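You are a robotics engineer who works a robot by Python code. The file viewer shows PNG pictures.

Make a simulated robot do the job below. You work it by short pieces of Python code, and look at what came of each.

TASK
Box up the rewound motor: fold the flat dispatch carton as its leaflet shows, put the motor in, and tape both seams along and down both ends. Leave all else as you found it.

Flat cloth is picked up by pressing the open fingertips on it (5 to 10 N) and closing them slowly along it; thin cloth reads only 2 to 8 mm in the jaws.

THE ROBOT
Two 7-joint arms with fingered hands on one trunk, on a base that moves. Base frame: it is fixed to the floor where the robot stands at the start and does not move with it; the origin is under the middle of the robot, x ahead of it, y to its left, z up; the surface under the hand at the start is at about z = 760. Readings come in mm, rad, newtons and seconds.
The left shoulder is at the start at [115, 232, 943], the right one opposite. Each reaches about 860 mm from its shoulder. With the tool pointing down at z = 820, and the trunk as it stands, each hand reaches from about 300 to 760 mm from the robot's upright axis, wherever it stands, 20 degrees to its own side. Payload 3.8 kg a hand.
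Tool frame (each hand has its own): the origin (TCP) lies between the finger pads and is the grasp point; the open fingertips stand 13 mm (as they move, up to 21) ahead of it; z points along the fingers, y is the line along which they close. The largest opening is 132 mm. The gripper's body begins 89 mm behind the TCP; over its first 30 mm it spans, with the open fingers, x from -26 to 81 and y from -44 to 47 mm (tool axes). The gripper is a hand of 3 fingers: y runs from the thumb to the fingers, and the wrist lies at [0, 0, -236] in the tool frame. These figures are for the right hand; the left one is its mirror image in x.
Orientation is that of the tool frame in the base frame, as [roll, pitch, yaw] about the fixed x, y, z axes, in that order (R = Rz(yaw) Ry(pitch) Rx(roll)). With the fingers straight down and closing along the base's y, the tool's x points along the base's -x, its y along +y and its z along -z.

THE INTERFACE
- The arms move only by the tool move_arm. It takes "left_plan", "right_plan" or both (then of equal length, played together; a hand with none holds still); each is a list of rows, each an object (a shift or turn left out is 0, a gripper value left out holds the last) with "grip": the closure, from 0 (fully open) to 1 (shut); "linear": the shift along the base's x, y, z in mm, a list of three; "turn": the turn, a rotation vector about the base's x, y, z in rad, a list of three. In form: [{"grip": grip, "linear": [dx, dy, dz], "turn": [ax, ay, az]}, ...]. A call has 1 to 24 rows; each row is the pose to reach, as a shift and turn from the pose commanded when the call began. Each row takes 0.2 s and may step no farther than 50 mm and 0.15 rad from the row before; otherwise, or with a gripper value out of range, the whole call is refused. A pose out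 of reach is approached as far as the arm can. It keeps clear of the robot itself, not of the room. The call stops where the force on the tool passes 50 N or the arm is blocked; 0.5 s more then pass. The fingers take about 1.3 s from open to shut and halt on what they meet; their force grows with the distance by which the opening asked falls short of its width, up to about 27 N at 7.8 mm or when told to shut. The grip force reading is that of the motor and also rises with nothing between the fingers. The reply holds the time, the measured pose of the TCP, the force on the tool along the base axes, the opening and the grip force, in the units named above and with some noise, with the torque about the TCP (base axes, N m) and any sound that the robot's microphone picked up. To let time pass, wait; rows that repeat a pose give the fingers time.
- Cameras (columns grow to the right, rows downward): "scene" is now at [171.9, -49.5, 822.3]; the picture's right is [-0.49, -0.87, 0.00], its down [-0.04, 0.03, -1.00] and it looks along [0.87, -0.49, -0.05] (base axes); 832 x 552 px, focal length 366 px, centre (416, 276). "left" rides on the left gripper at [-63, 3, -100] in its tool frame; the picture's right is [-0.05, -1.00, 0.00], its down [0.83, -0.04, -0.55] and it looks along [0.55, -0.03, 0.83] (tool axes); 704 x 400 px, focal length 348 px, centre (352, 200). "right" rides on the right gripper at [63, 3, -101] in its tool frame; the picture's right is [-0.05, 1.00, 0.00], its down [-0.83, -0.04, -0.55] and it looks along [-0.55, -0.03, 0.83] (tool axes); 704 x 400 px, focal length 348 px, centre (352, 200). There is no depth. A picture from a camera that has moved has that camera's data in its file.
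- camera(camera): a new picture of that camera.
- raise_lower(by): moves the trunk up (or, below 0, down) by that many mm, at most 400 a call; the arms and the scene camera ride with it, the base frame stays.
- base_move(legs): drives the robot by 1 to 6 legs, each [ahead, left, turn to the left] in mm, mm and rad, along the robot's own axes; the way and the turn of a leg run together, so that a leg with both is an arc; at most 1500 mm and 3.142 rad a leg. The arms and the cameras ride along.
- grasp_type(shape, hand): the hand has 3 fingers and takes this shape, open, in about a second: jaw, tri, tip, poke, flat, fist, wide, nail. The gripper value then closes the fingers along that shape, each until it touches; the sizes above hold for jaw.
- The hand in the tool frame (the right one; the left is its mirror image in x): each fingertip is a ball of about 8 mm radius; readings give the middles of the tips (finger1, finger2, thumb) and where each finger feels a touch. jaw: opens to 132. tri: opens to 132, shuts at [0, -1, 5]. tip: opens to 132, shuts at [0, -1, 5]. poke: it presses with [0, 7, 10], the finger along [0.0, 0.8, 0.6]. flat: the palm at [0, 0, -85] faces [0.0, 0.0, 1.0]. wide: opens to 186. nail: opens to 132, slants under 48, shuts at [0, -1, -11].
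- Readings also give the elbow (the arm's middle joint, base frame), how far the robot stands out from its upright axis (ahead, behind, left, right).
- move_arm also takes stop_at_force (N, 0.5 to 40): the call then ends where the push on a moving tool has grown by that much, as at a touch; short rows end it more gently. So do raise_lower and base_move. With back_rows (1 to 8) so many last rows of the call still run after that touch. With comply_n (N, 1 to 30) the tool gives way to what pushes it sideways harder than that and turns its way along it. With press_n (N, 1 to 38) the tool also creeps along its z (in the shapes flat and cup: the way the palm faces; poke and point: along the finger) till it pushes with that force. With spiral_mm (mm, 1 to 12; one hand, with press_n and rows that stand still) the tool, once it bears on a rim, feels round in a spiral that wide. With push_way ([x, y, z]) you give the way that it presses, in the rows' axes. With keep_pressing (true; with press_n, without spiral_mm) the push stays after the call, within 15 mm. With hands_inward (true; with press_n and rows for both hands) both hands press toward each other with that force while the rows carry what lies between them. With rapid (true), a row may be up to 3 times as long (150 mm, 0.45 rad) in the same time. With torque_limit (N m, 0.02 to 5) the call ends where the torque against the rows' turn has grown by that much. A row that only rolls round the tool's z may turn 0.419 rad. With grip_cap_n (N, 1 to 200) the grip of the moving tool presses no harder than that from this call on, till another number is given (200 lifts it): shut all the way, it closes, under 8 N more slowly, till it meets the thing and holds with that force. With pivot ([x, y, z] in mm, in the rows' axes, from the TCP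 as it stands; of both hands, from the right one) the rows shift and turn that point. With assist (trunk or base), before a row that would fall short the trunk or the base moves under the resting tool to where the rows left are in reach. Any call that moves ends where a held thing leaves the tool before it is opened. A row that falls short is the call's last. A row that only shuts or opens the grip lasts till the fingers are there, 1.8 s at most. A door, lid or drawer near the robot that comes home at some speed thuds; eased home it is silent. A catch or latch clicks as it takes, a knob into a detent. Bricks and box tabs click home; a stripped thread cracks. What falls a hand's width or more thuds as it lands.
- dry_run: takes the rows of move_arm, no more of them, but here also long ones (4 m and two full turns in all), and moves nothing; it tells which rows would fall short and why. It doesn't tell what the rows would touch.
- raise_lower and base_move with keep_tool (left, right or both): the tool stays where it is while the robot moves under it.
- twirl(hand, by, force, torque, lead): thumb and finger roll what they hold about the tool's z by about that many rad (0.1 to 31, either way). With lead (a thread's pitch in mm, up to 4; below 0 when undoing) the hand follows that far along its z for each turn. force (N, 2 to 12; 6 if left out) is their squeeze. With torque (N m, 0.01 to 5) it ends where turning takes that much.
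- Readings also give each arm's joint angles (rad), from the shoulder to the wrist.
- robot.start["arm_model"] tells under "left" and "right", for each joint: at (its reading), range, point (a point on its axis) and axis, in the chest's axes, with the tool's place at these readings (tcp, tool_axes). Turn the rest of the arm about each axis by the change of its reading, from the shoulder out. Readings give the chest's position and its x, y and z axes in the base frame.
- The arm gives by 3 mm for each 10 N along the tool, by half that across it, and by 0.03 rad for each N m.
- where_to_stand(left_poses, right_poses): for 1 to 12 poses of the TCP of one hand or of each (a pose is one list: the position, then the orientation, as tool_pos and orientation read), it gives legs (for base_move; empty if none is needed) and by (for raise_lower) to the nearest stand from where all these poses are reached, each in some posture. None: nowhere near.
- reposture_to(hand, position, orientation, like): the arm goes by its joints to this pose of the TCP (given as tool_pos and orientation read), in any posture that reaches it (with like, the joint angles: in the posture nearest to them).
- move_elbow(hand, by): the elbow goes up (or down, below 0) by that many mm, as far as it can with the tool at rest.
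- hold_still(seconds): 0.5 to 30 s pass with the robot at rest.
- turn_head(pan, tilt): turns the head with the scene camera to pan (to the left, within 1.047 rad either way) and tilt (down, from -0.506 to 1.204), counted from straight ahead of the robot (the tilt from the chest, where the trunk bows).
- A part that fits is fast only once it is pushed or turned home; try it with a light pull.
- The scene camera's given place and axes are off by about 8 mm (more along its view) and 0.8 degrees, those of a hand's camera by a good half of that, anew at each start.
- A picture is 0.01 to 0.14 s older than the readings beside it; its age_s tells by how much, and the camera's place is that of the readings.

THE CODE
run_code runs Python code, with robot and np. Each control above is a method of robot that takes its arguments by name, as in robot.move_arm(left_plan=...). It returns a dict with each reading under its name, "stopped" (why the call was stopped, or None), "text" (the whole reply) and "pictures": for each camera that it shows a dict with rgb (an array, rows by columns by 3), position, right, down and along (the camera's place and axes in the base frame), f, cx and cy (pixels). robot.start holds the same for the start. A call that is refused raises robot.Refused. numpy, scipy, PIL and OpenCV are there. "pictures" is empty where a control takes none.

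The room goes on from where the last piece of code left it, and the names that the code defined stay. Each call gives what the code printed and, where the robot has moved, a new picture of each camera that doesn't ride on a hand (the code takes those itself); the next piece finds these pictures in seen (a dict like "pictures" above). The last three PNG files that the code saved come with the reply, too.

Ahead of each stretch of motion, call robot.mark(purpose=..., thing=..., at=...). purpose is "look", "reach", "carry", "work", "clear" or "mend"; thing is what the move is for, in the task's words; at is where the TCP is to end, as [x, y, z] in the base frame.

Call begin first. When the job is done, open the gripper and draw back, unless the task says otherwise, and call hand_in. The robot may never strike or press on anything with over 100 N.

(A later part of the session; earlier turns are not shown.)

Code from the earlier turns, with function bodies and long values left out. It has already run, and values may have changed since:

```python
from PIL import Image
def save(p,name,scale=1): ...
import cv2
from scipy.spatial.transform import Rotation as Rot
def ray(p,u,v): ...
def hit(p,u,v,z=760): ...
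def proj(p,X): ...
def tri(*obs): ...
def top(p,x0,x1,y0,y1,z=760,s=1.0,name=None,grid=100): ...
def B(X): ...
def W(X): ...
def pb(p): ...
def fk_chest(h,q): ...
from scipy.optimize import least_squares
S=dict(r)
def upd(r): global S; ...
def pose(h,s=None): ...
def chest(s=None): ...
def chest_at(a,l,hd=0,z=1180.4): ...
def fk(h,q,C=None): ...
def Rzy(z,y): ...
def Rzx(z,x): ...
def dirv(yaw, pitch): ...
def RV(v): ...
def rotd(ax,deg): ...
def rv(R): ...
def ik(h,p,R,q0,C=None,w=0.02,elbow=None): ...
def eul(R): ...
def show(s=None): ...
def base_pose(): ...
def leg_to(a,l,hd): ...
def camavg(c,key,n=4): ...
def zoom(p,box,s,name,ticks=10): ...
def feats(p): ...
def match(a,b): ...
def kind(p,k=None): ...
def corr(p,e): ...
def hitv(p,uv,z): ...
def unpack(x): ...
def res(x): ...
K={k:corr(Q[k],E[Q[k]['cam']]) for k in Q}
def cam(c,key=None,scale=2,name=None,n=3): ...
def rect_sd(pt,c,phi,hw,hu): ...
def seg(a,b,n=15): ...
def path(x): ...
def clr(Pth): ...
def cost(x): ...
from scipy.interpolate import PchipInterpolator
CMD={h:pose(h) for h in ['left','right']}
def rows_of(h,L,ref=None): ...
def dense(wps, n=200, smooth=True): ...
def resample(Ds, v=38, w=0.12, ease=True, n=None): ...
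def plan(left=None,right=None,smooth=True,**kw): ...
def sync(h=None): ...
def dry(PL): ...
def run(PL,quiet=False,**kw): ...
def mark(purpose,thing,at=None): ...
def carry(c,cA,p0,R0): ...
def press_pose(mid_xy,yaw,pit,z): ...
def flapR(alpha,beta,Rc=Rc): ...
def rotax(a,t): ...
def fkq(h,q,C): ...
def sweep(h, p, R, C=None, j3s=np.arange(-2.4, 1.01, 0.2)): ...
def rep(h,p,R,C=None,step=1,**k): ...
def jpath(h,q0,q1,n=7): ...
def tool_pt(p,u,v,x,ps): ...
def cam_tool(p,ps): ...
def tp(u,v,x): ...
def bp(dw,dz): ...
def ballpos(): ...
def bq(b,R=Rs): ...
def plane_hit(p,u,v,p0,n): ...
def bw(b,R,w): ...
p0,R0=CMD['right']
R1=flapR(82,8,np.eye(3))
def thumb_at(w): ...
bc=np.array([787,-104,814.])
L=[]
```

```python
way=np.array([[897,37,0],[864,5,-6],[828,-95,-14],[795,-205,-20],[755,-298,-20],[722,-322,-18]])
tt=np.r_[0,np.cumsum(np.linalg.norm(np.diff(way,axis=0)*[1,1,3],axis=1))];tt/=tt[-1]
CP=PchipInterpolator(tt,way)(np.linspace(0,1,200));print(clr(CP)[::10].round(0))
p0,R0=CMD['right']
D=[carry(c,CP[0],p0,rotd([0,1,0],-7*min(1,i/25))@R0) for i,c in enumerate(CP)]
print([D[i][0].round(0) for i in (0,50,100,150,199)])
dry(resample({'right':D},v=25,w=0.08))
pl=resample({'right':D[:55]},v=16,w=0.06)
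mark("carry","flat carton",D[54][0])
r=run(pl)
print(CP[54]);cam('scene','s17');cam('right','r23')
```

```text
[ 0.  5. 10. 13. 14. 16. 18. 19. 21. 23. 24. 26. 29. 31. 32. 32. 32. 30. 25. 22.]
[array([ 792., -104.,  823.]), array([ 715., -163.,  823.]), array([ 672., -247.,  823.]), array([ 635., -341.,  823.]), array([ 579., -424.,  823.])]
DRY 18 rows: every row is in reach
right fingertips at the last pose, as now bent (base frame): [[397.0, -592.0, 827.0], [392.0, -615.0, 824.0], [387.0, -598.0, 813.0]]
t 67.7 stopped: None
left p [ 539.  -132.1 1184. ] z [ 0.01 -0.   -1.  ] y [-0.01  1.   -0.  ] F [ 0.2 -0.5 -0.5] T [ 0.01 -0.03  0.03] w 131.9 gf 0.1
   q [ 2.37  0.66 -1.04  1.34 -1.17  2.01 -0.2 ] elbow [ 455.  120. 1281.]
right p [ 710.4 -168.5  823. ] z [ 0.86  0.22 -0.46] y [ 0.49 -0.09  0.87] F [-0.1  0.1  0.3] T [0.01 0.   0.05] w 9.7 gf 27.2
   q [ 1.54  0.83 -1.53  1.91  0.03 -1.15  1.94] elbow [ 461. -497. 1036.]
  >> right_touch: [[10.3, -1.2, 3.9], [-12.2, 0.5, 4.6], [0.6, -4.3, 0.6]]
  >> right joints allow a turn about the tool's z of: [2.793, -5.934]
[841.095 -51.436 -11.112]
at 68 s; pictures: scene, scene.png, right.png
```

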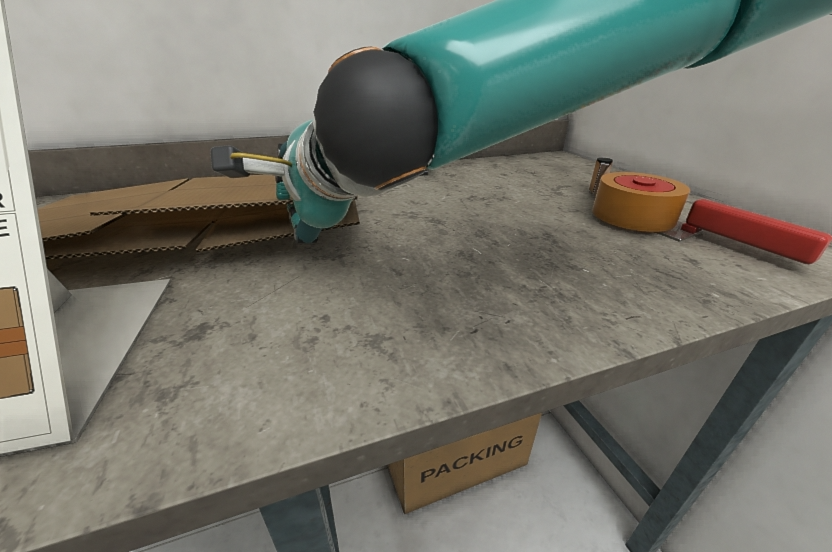

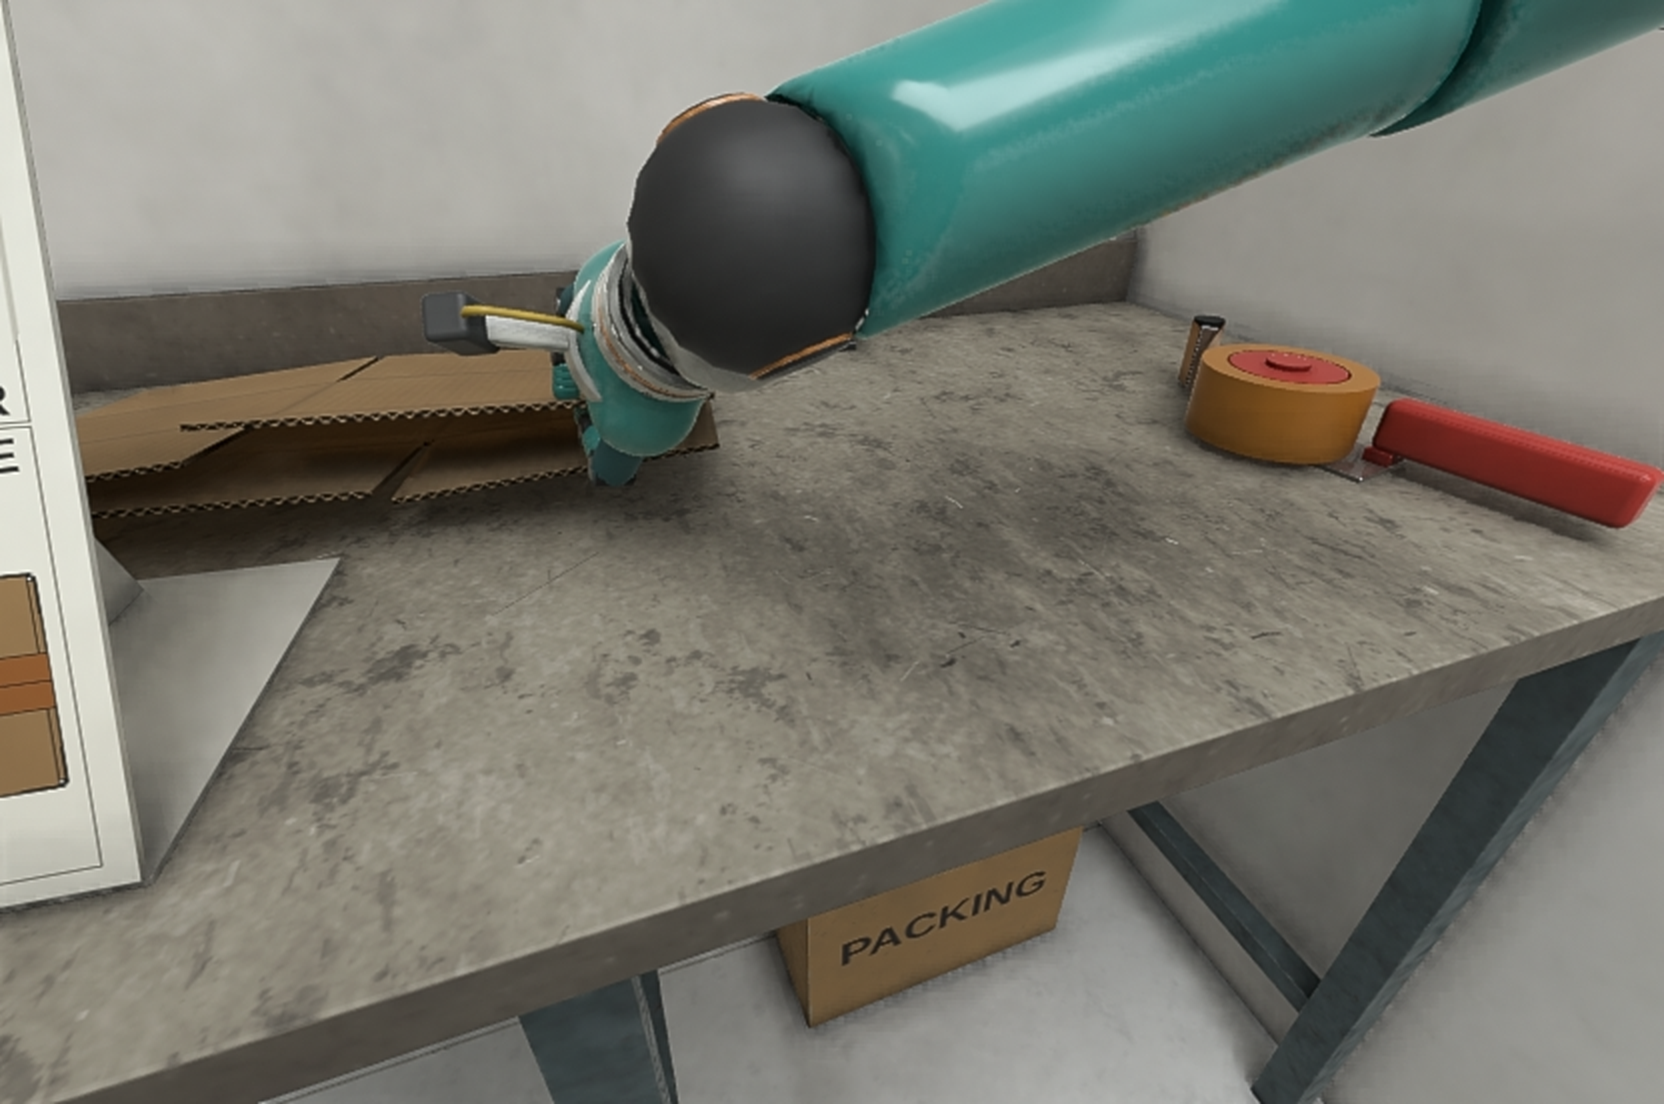

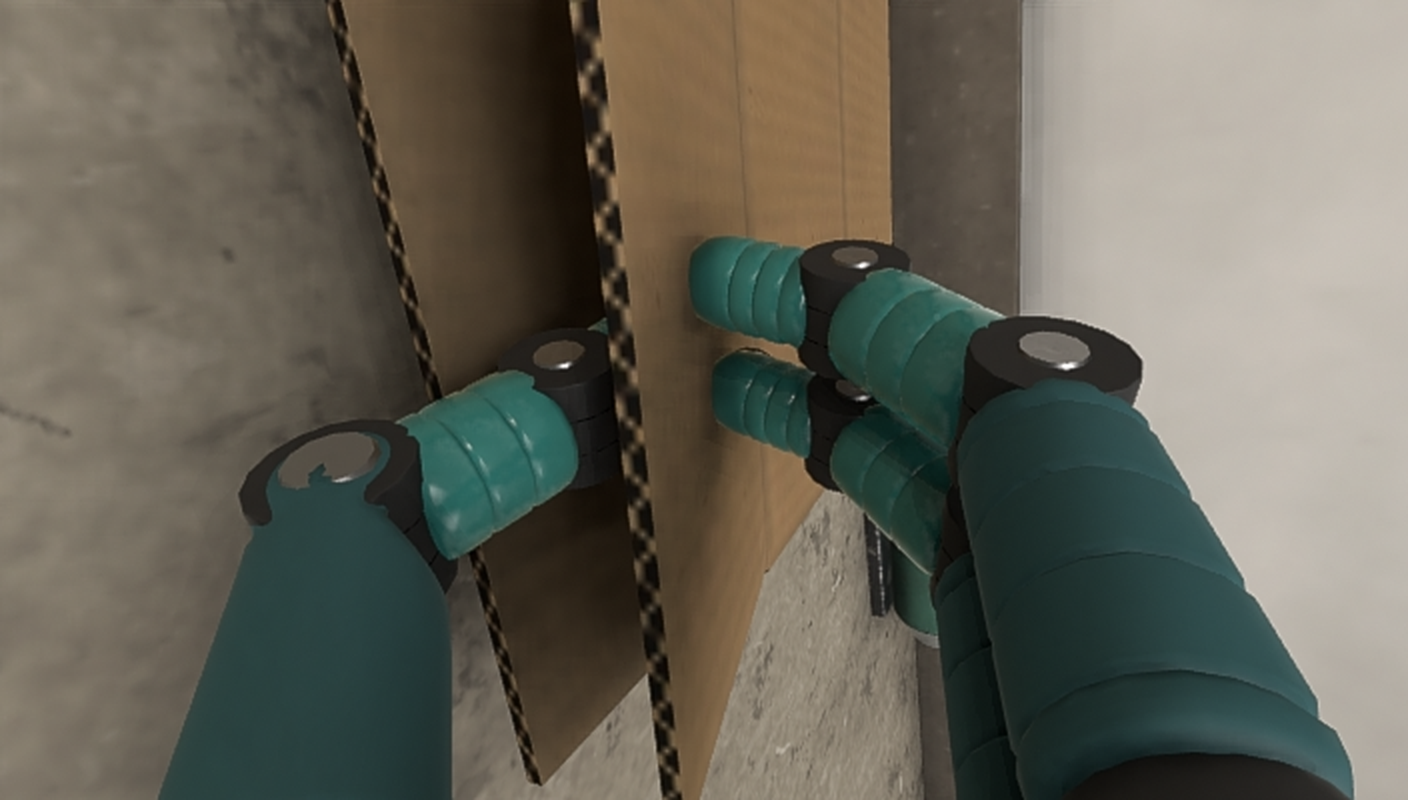

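```python
a_=hit(K['s17'],90.5,213.5,824);b_=hit(K['s17'],357,197.5,830);print(a_,b_,np.linalg.norm(a_-b_))
a_=hit(K['s17'],46,258,783);b_=hit(K['s17'],358,222,800);print(a_,b_)
# flap edge direction from the hand camera, before and now
for k,uvs in (('r22',[(284,0),(320,400)]),('r23',[(292,0),(336,400)])):
    o,d1=ray(K[k],*uvs[0]);o,d2=ray(K[k],*uvs[1]);print(k,hit(K[k],*uvs[0],830),hit(K[k],*uvs[1],830))
pl=resample({'right':D[54:]},v=28,w=0.08)
mark("carry","flat carton",D[-1][0])
r=run(pl,stop_at_force=None) if False else run(pl)
cam('scene','s18');cam('right','r24')
```

```text
[722.359  26.053 824.   ] [ 668.912 -234.335  830.   ] 265.8845481748416
[720.986  79.235 783.   ] [ 672.566 -233.891  800.   ]
r22 [759.992 -58.318 830.   ] [ 760.999 -169.127  830.   ]
r23 [ 683.819 -119.561  830.   ] [ 669.195 -226.57   830.   ]
t 70.5 stopped: None
left p [ 538.9 -132.1 1184.1] z [ 0.01 -0.   -1.  ] y [-0.01  1.   -0.  ] F [ 0.4  0.1 -1. ] T [-0.03  0.01  0.  ] w 131.9 gf 0.0
   q [ 2.38  0.66 -1.04  1.34 -1.17  2.01 -0.2 ] elbow [ 456.  120. 1280.]
right p [ 576.8 -423.5  821.7] z [ 0.88  0.11 -0.46] y [ 0.47 -0.16  0.87] F [-0.5 -0.2  0.3] T [-0.01 -0.05  0.  ] w 9.8 gf 27.1
   q [ 1.21  1.62 -1.62  2.41 -0.42 -1.01  2.24] elbow [ 290. -674. 1116.]
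  >> right_touch: [[10.5, -0.2, 3.2], [-12.1, 0.9, 4.0], [1.2, -5.7, 0.2]]
  >> right joints allow a turn about the tool's z of: [0.873, -5.585]
at 71 s; pictures: scene, scene.png, right.png
```

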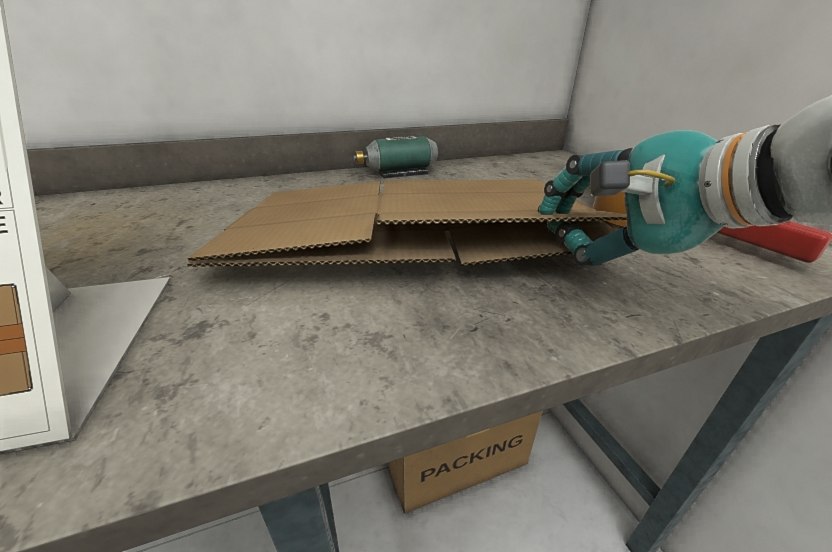

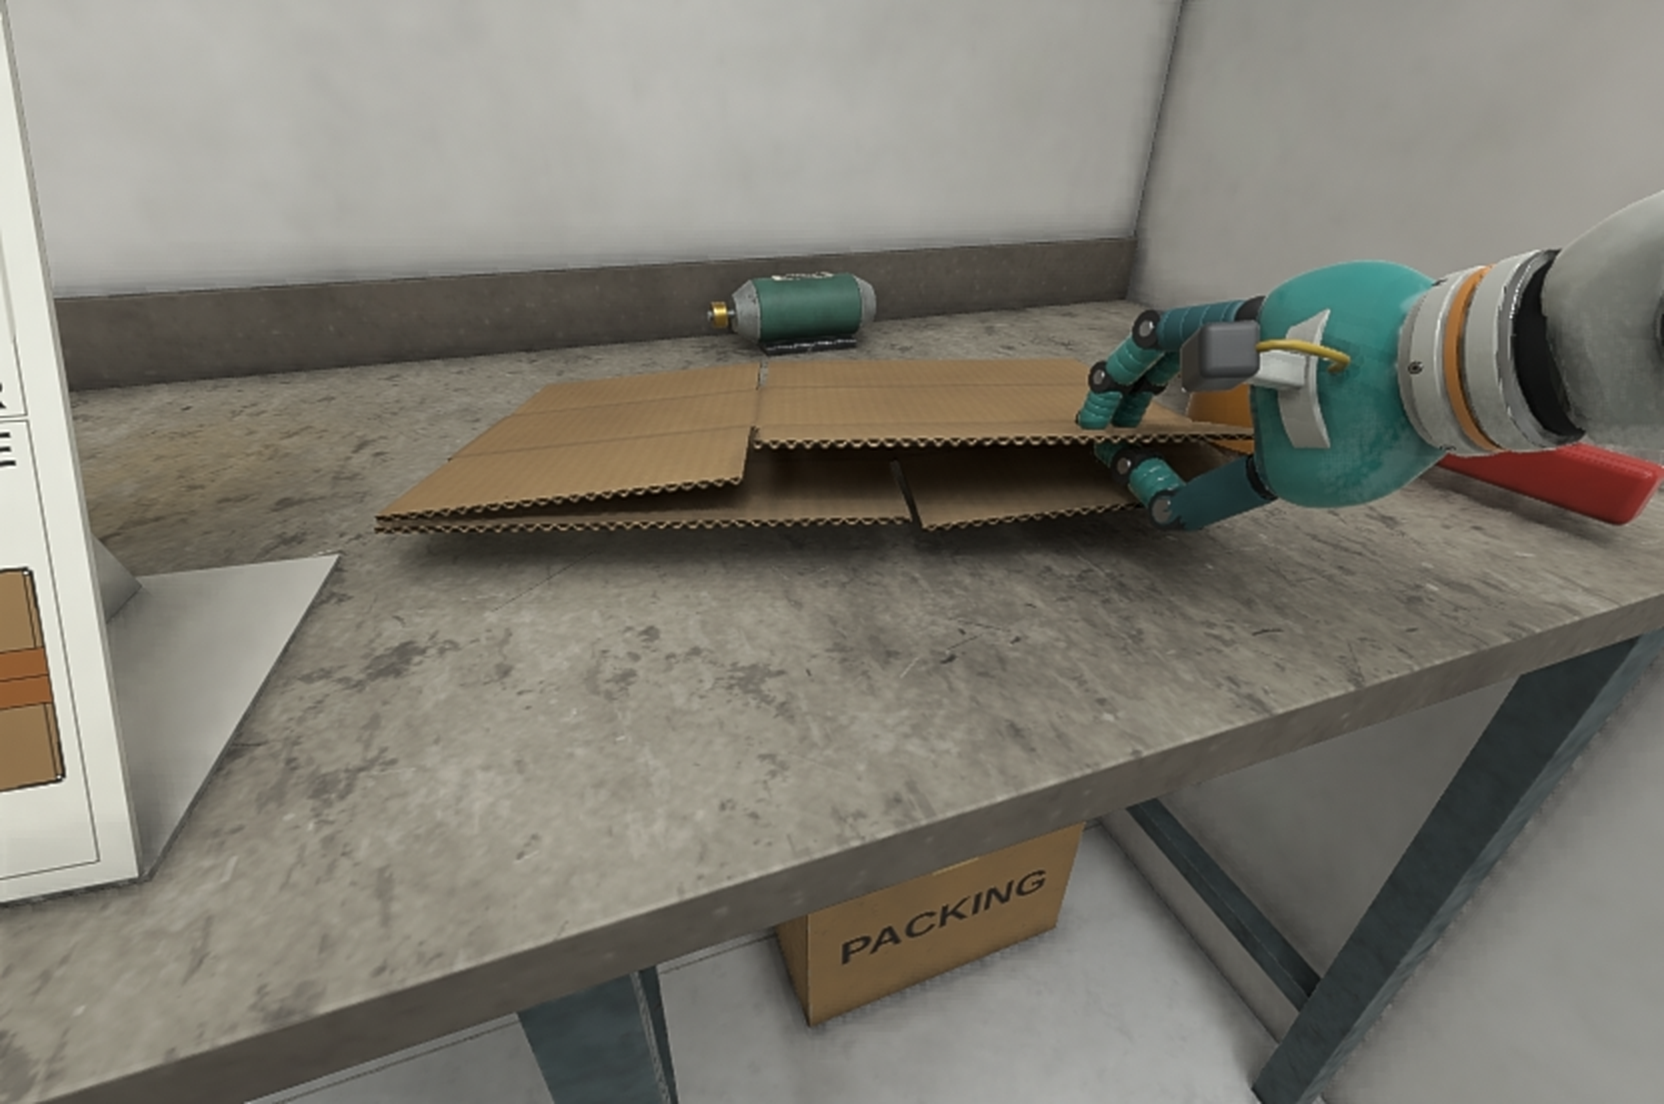

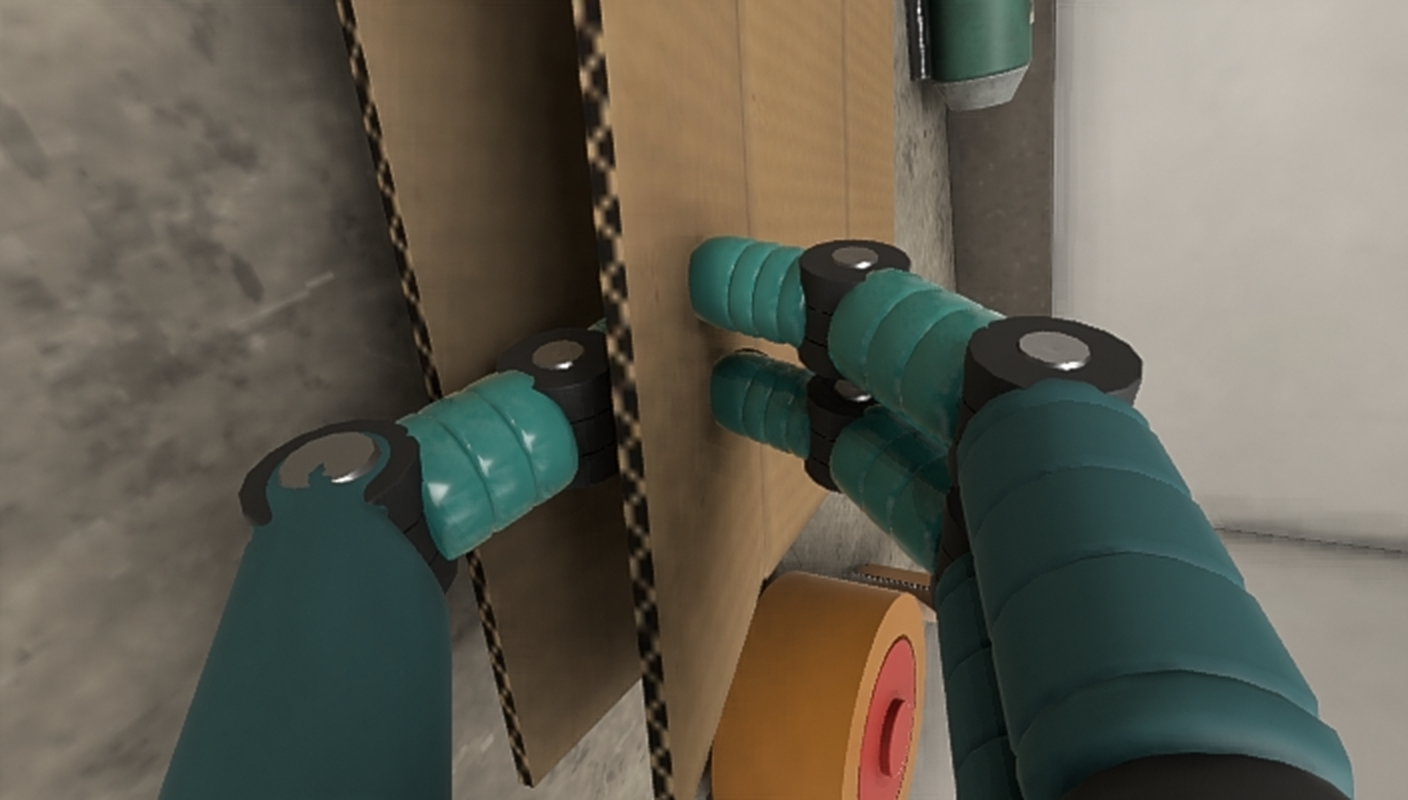

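```python
def fR(al,be,phi): return flapR(al,be,rotd([0,0,1],phi))
mark("carry","flat carton",[565,-390,1036])
r=upd(robot.raise_lower(by=66));show();sync()
PL=plan(right=[(np.array([592,-415,940.]),fR(58,22,-19)),(np.array([595,-408,990.]),fR(78,22,-22)),(np.array([585,-400,1025.]),fR(95,22,-30)),(np.array([565,-390,1038.]),fR(103,22,-52))],v=25,w=0.09)
d=dry(PL)
if 'short' not in d['text']:
    run(PL);cam('scene','s19');cam('right','r25');cam('left','l25')
```

```text
t 71.9 stopped: None
left p [ 540.2 -131.7 1244.6] z [-0.  0. -1.] y [-0.01  1.    0.  ] F [ 0.  -0.3  0.5] T [ 0.02 -0.02 -0.02] w 131.9 gf 0.0
   q [ 2.12  0.55 -1.05  1.15 -1.25  2.   -0.37] elbow [ 416.  103. 1349.]
right p [ 577.1 -424.6  885.3] z [ 0.88  0.11 -0.46] y [ 0.47 -0.15  0.87] F [-0.6 -0.2 -0.6] T [-0.02  0.07  0.02] w 9.5 gf 27.3
   q [ 0.35  1.31 -0.74  2.25 -0.12 -0.83  1.67] elbow [ 186. -677. 1081.]
  >> right_touch: [[11.0, -0.6, 3.5], [-12.2, 0.8, 2.6], [0.2, -4.0, 1.0]]
DRY 20 rows: every row is in reach
right fingertips at the last pose, as now bent (base frame): [[404.0, -565.0, 1041.0], [383.0, -572.0, 1032.0], [389.0, -555.0, 1042.0]]
t 76.3 stopped: None
left p [ 537.2 -132.2 1249.5] z [ 0.  0. -1.] y [-0.01  1.    0.  ] F [ 0.5 -0.  -0.3] T [-0.03  0.01  0.  ] w 131.9 gf 0.0
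   q [ 2.13  0.55 -1.05  1.15 -1.25  2.01 -0.37] elbow [ 413.  104. 1351.]
right p [ 565.1 -389.6 1039.8] z [ 0.17  0.39 -0.9 ] y [ 0.6  -0.77 -0.22] F [ 0.5  0.1 -0.1] T [-0.03  0.07  0.  ] w 9.3 gf 26.8
   q [ 1.15  1.43 -0.75  1.85  1.86 -1.34  1.65] elbow [ 283. -654. 1206.]
  >> right_touch: [[10.7, -0.9, 3.4], [-11.1, 0.1, 3.0], [-0.3, -5.6, 0.6]]
  >> right joints allow a turn about the tool's z of: [1.396, -4.712]
at 76 s; pictures: scene, scene.png, right.png, left.png
```

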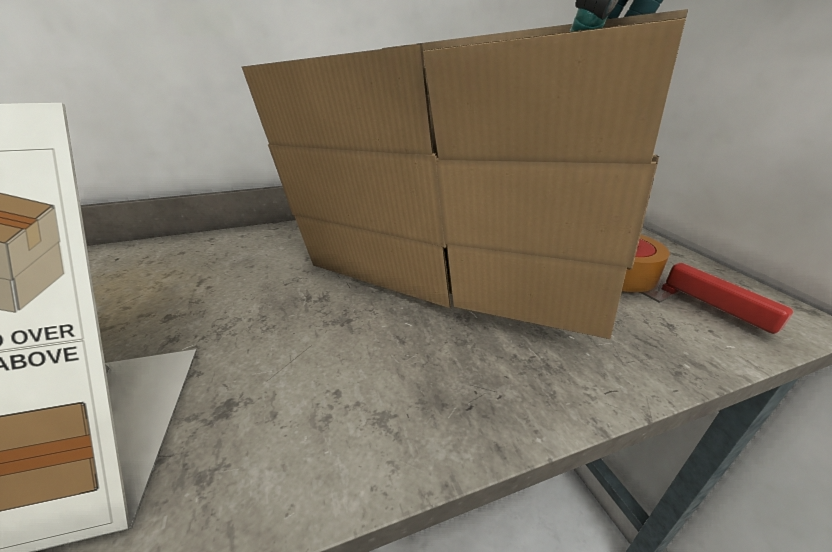

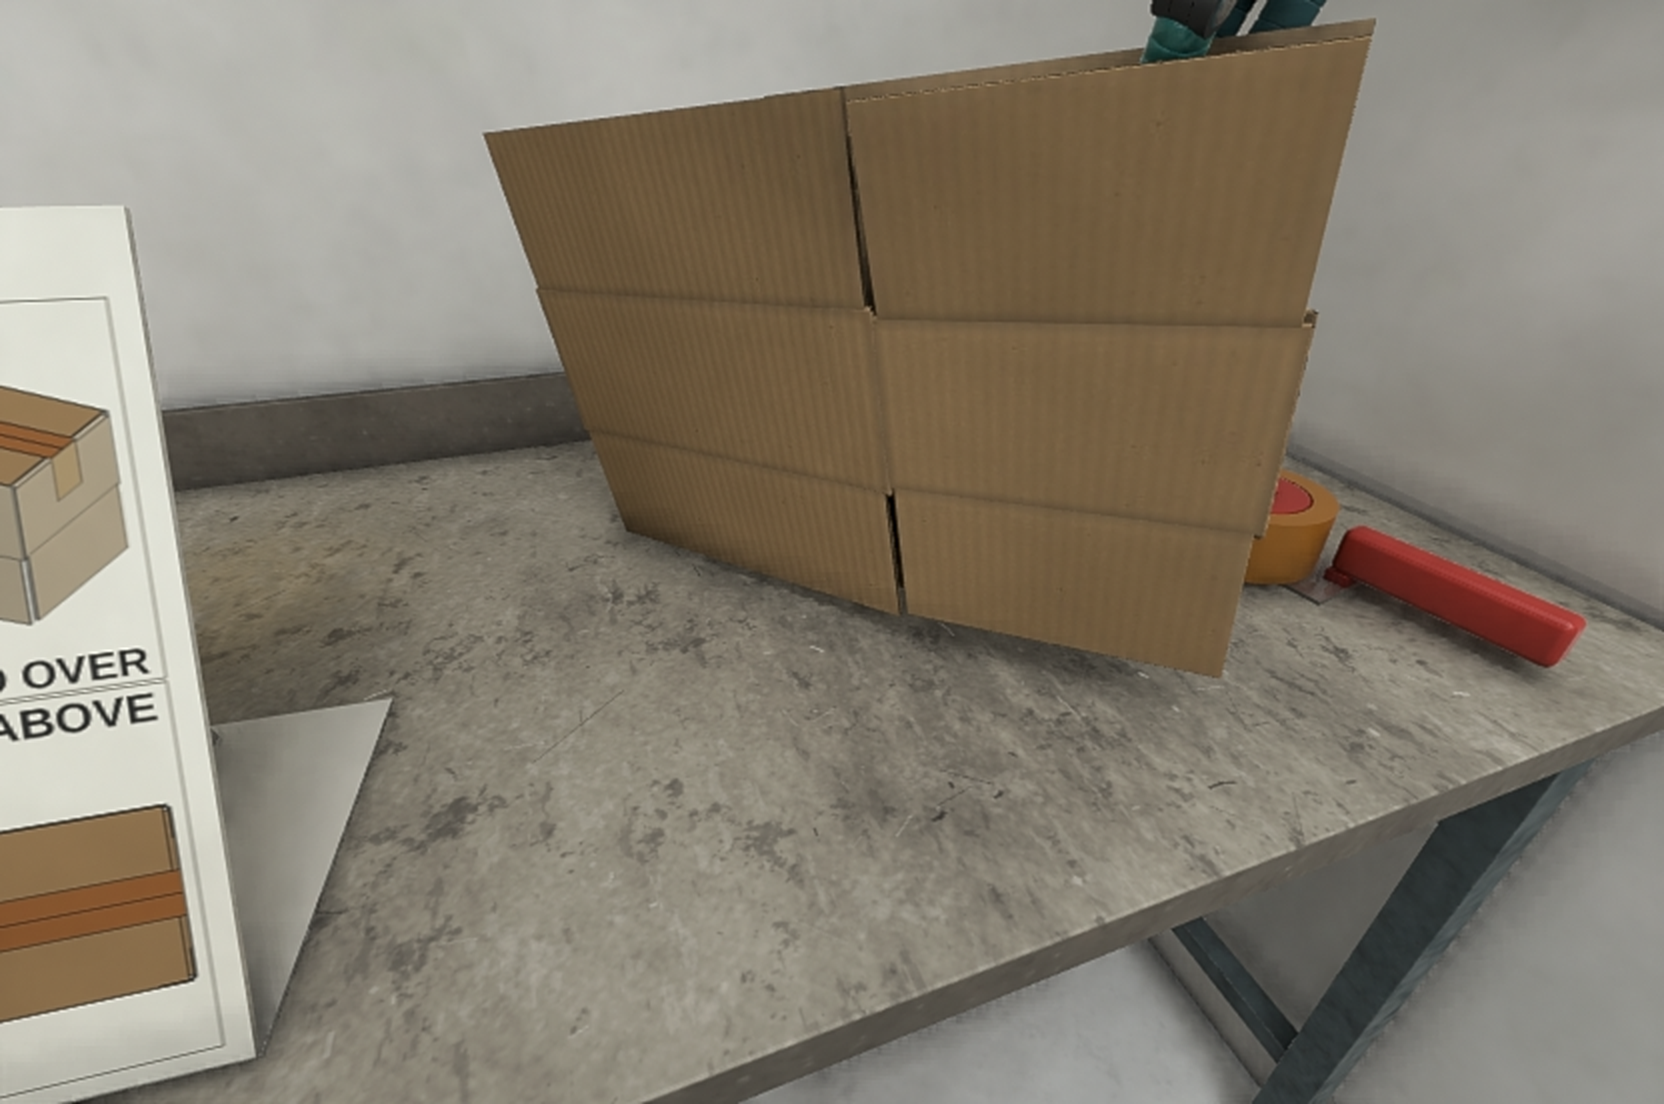

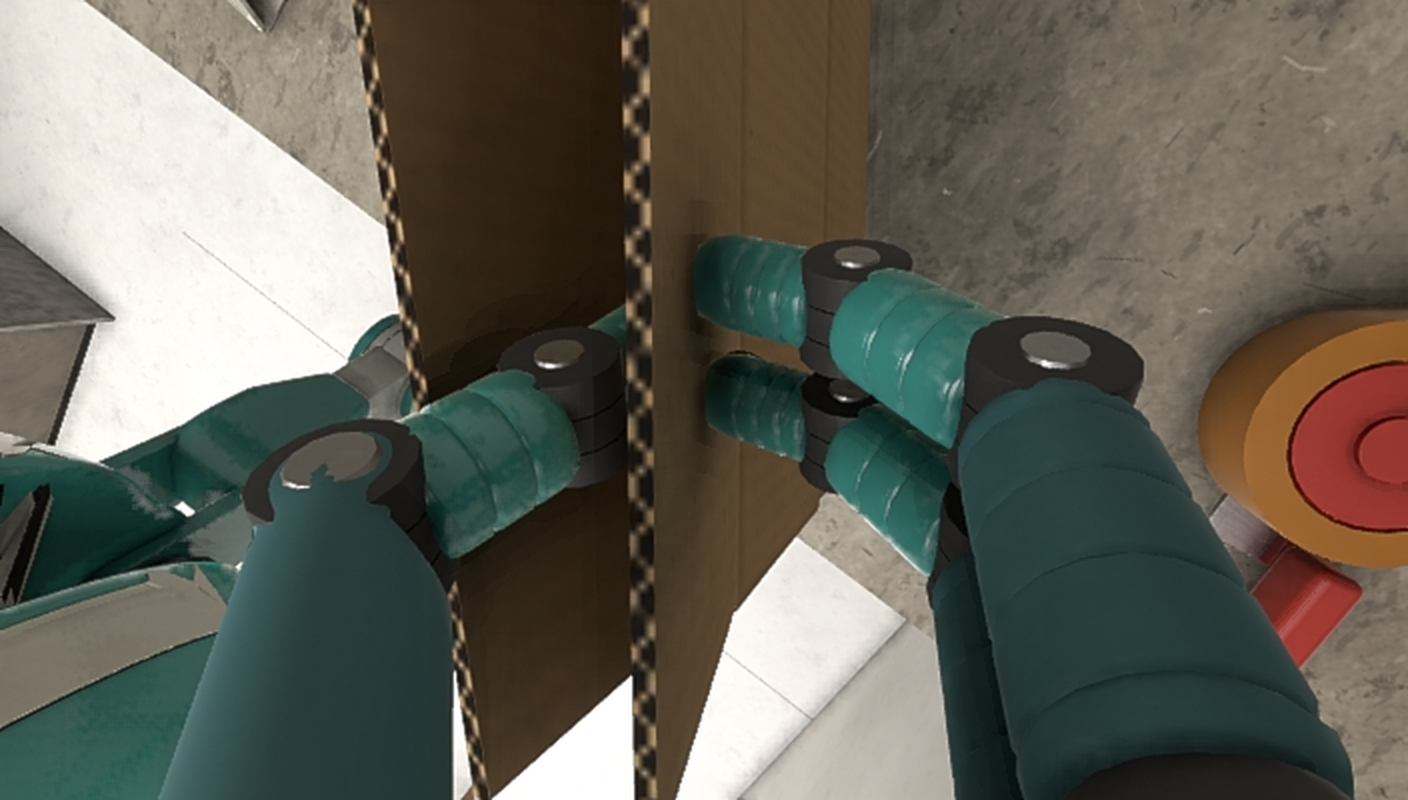

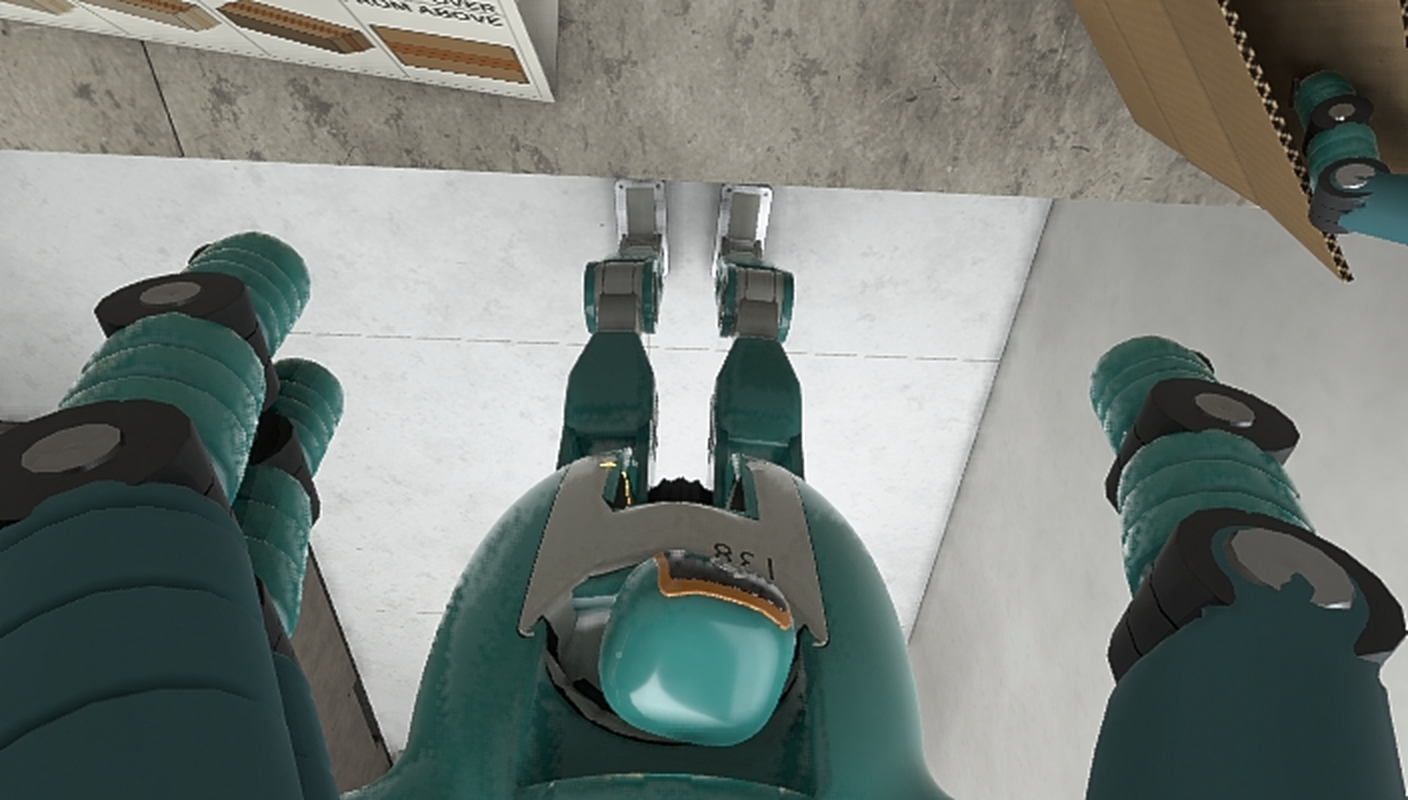

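```python
DIM=dict(L=259.,W=180.,hl=52.,hs=48.,f=90.5,ins=3.)
def carton(x,D=None):
    # x: pos(3) of the tube's middle, yaw,pitch,roll (deg), theta, top flaps R,F,L,N (deg, + inward), bottom flaps R,F,L,N
    D=D or DIM;L,W_,f=D['L'],D['W'],D['f'];th=np.radians(x[6])
    V=np.array([[0,0,0],[L,0,0],[L+W_*np.cos(th),W_*np.sin(th),0],[W_*np.cos(th),W_*np.sin(th),0]]);V=V-V.mean(0)
    R=Rot.from_euler('ZYX',x[3:6],degrees=True).as_matrix();Pn={}
    for i,nm in enumerate('RFLN'):
        a,b=V[i],V[(i+1)%4];t=(b-a)/np.linalg.norm(b-a);n=np.array([-t[1],t[0],0]);hh=D['hl'] if i%2==0 else D['hs']
        for sg,e,off in ((1,'t',7),(-1,'b',11)):
            an=np.radians(x[off+i]);z=np.array([0,0,sg*1.]);d=np.cos(an)*z+np.sin(an)*n
            for j,(v,tt_) in enumerate(((a,t),(b,-t))):
                Pn[f'{nm}{e}w{j}']=v+hh*z;Pn[f'{nm}{e}h{j}']=v+hh*z+D['ins']*tt_;Pn[f'{nm}{e}f{j}']=v+hh*z+D['ins']*tt_+f*d
    return {k:R@v+x[:3] for k,v in Pn.items()}
EDG=[]
for nm in 'RFLN':
    for j in '01': EDG.append((f'{nm}tw{j}',f'{nm}bw{j}'))
    for e in 'tb':
        EDG+=[(f'{nm}{e}w0',f'{nm}{e}w1'),(f'{nm}{e}h0',f'{nm}{e}f0'),(f'{nm}{e}h1',f'{nm}{e}f1'),(f'{nm}{e}f0',f'{nm}{e}f1')]
def overlay(p,x,name,scale=2,extra=(),box=None):
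    im=np.array(Image.fromarray(p['rgb']).resize((p['rgb'].shape[1]*scale,p['rgb'].shape[0]*scale),Image.LANCZOS));Pn=carton(x) if x is not None else None
    for a,b in ([(Pn[a],Pn[b]) for a,b in EDG] if Pn else [])+list(extra):
        sg=np.linspace(a,b,25);ok=((sg-p['position'])@p['along'])>15
        for uv in proj(p,sg[ok]):
            if np.abs(uv).max()<3000: cv2.circle(im,(int(uv[0]*scale),int(uv[1]*scale)),1,(0,255,255),-1)
    im=Image.fromarray(im)
    if box: im=im.crop([b*scale for b in box])
    im.save(name)
def fitc(x0,obs,sig=None,lines=(),cons=None):
    x0=np.array(x0,float);sig=np.array(sig if sig is not None else [100]*3+[30,10,10,30]+[10]*8,float)
    def f(x):
        Pn=carton(x);o=[(x-x0)/sig]
        for k,nm,u,v in obs: o.append(proj(K[k],Pn[nm])-[u,v])
        for k,a,b,u,v in lines:
            oo,d=ray(K[k],u,v);n=np.cross(Pn[a]-oo,Pn[b]-oo);o.append([K[k]['f']*(d@n)/np.linalg.norm(n)])
        if cons: o.append(np.atleast_1d(cons(Pn,x)))
        return np.concatenate(o)
    s=least_squares(f,x0);print('fit',s.x.round(1),'res',s.fun[15:].round(1));return s.x
obs=[('s19','Ltf0',242,67),('s19','Ltf1',421,43.5),('s19','Ltw0',268.5,145),('s19','Ltw1',435,154),('s19','Lbw0',293,215),('s19','Lbw1',445,246),('s19','Lbf0',313.5,265),('s19','Lbf1',449,307),
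('s19','Ntw1',657,163),('s19','Nbw1',630,267),('s19','Nbf0',453,307),('s19','Nbf1',611.5,338),('s19','Ntf0',424,50),('s19','Ntf1',685,19),('s19','Rtf0',687.5,9.5),('l25','Ntf1',674,139)]
X=fitc([670,-305,915,38,0,0,5,-12,0,0,-5,0,0,0,0],obs,lines=[('r25','Rtf0','Rtf1',318,5),('r25','Rtf0','Rtf1',322,395),('r25','Ntf0','Ntf1',181,5),('r25','Ntf0','Ntf1',241,395),('l25','Ntf0','Ntf1',613,3),('l25','Rtf0','Rtf1',702,10)])
Pn=carton(X)
for k in ['Rtf0','Rtf1','Rth0','Ltf0','Ltf1','Lth1','Ftf0','Rbf0','Lbf0','Lbf1']: print(k,Pn[k].round(0))
overlay(K['s19'],X,'z1.png')
```

```text
fit [ 667.  -297.6  919.2   36.5    5.    -7.6    7.4  -13.4    0.     0.2   -5.     0.    -0.     0.3    0. ] res [-0.  -1.2 -0.2  0.  -0.1 -1.1  0.5  0.3  1.2  0.1  0.5  1.3  0.4  0.7  1.2  0.9 -1.8 -1.   0.1  0.5  1.1 -0.2 -1.6  0.5 -0.5  0.3  0.  -1.6  0.1  0.4  0.
  0.9  0.6 -0.8  0.   0.5 -0.6  0.6]
Rtf0 [ 512. -429. 1080.]
Rtf1 [ 715. -279. 1059.]
Rth0 [ 501. -426.  991.]
Ltf0 [ 832. -138. 1040.]
Ltf1 [ 629. -288. 1062.]
Lth1 [ 630. -302.  972.]
Ftf0 [ 707. -259. 1054.]
Rbf0 [ 503. -457.  799.]
Lbf0 [ 834. -183.  758.]
Lbf1 [ 632. -333.  780.]
at 76 s; pictures: z1.png
```

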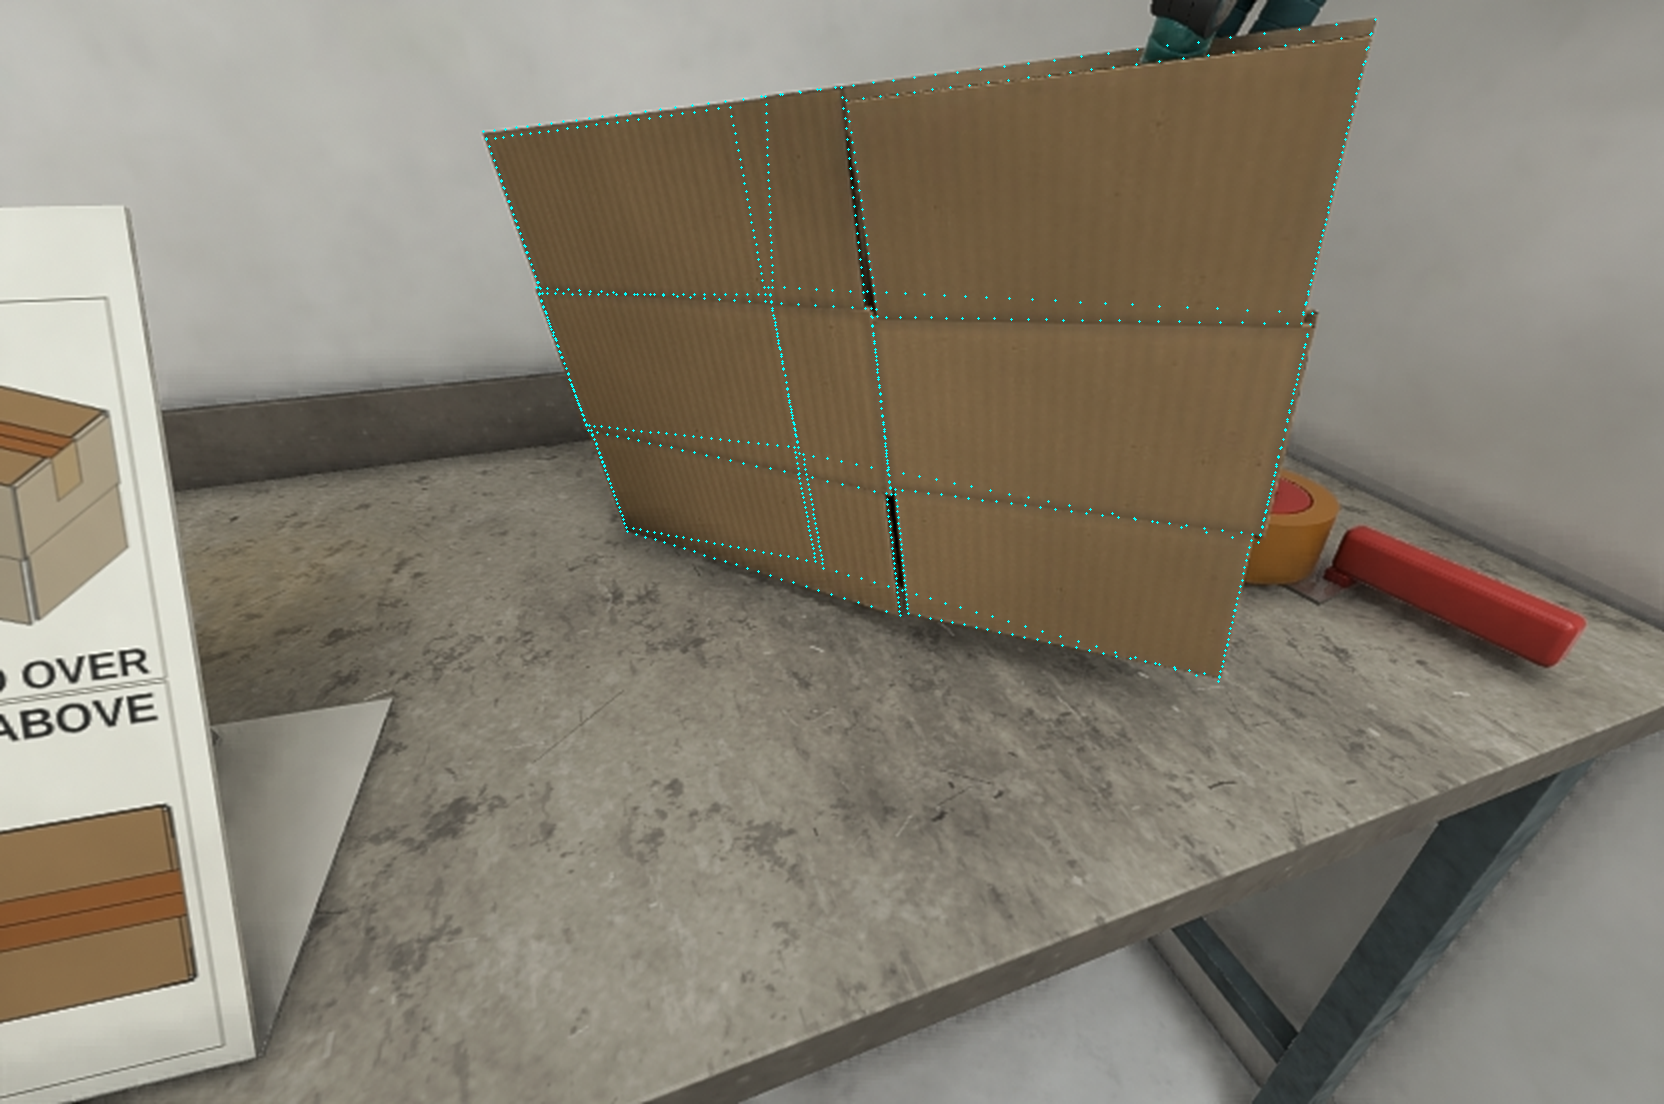

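```python
def unit(v): v=np.asarray(v,float);return v/np.linalg.norm(v)
def flap_frame(Pn,nm):
    t=unit(Pn[nm+'h1']-Pn[nm+'h0']);d=unit(Pn[nm+'f0']-Pn[nm+'h0']);n=np.cross(t,d)   # n outward for top flaps
    return t,d,n
Pn=carton(X);t,d,n=flap_frame(Pn,'Lt');u=-t;print(u,d,n)
def pinchR(u,d,n,lean,beta):
    a,b=np.radians([lean,beta]);y=np.cos(a)*n-np.sin(a)*d;zz=-np.cos(a)*d-np.sin(a)*n
    return Rzy(np.cos(b)*zz+np.sin(b)*u,y)
RL=pinchR(u,d,n,15,20);pL=Pn['Ltf1']+42*u-34*d
print(pL,RL,pL-236*RL[:,2])
PL=plan(left=[(pL+100*d+25*n,RL,0.8),(pL+62*d,RL,0.8)]);dr=dry(PL);dry({'left':[(pL,RL)]})
if 'short' not in dr['text']:
    mark("reach","carton's other long flap",pL)
    run(PL);print(S['left_fingertips']);cam('left','l26');cam('scene','s20',name=False);overlay(K['l26'],X,'z1.png')
```

```text
[ 0.801  0.593 -0.086] [-0.007  0.154  0.988] [-0.599  0.79  -0.127]
[ 662.951 -268.768 1024.438] [[-0.697 -0.577  0.426]
 [-0.678  0.724 -0.129]
 [-0.234 -0.379 -0.895]] [ 562.399 -238.311 1235.762]
DRY 10 rows: every row is in reach
left fingertips at the last pose, as now bent (base frame): [[517.0, -409.0, 1061.0], [496.0, -418.0, 1055.0], [548.0, -544.0, 1115.0]]
DRY 1 rows: every row is in reach
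left fingertips at the last pose, as now bent (base frame): [[514.0, -418.0, 1000.0], [493.0, -427.0, 994.0], [545.0, -553.0, 1054.0]]
t 78.8 stopped: None
left p [ 660.8 -259.7 1089.3] z [ 0.43 -0.12 -0.89] y [-0.58  0.72 -0.38] F [-0.5 -0.8 -0.2] T [-0.01  0.02  0.03] w 27.0 gf 0.0
   q [ 2.01  0.31 -1.38  1.13 -1.66  1.33  0.43] elbow [ 433.   39. 1284.]
right p [ 565.2 -389.7 1040.1] z [ 0.17  0.39 -0.9 ] y [ 0.6  -0.77 -0.22] F [-0.3  0.2 -2.1] T [-0.04  0.06 -0.04] w 9.4 gf 27.3
   q [ 1.15  1.43 -0.75  1.85  1.86 -1.33  1.65] elbow [ 283. -654. 1206.]
  >> right_touch: [[11.0, -1.5, 2.4], [-11.3, -0.2, 3.6], [0.4, -3.5, 1.7]]
  >> left joints allow a turn about the tool's z of: [3.316, -2.618]
[[-12.4, 18.6, 5.6], [12.3, 19.6, 4.7], [-0.1, -21.6, 3.1]]
at 79 s; pictures: scene, left.png, z1.png
```

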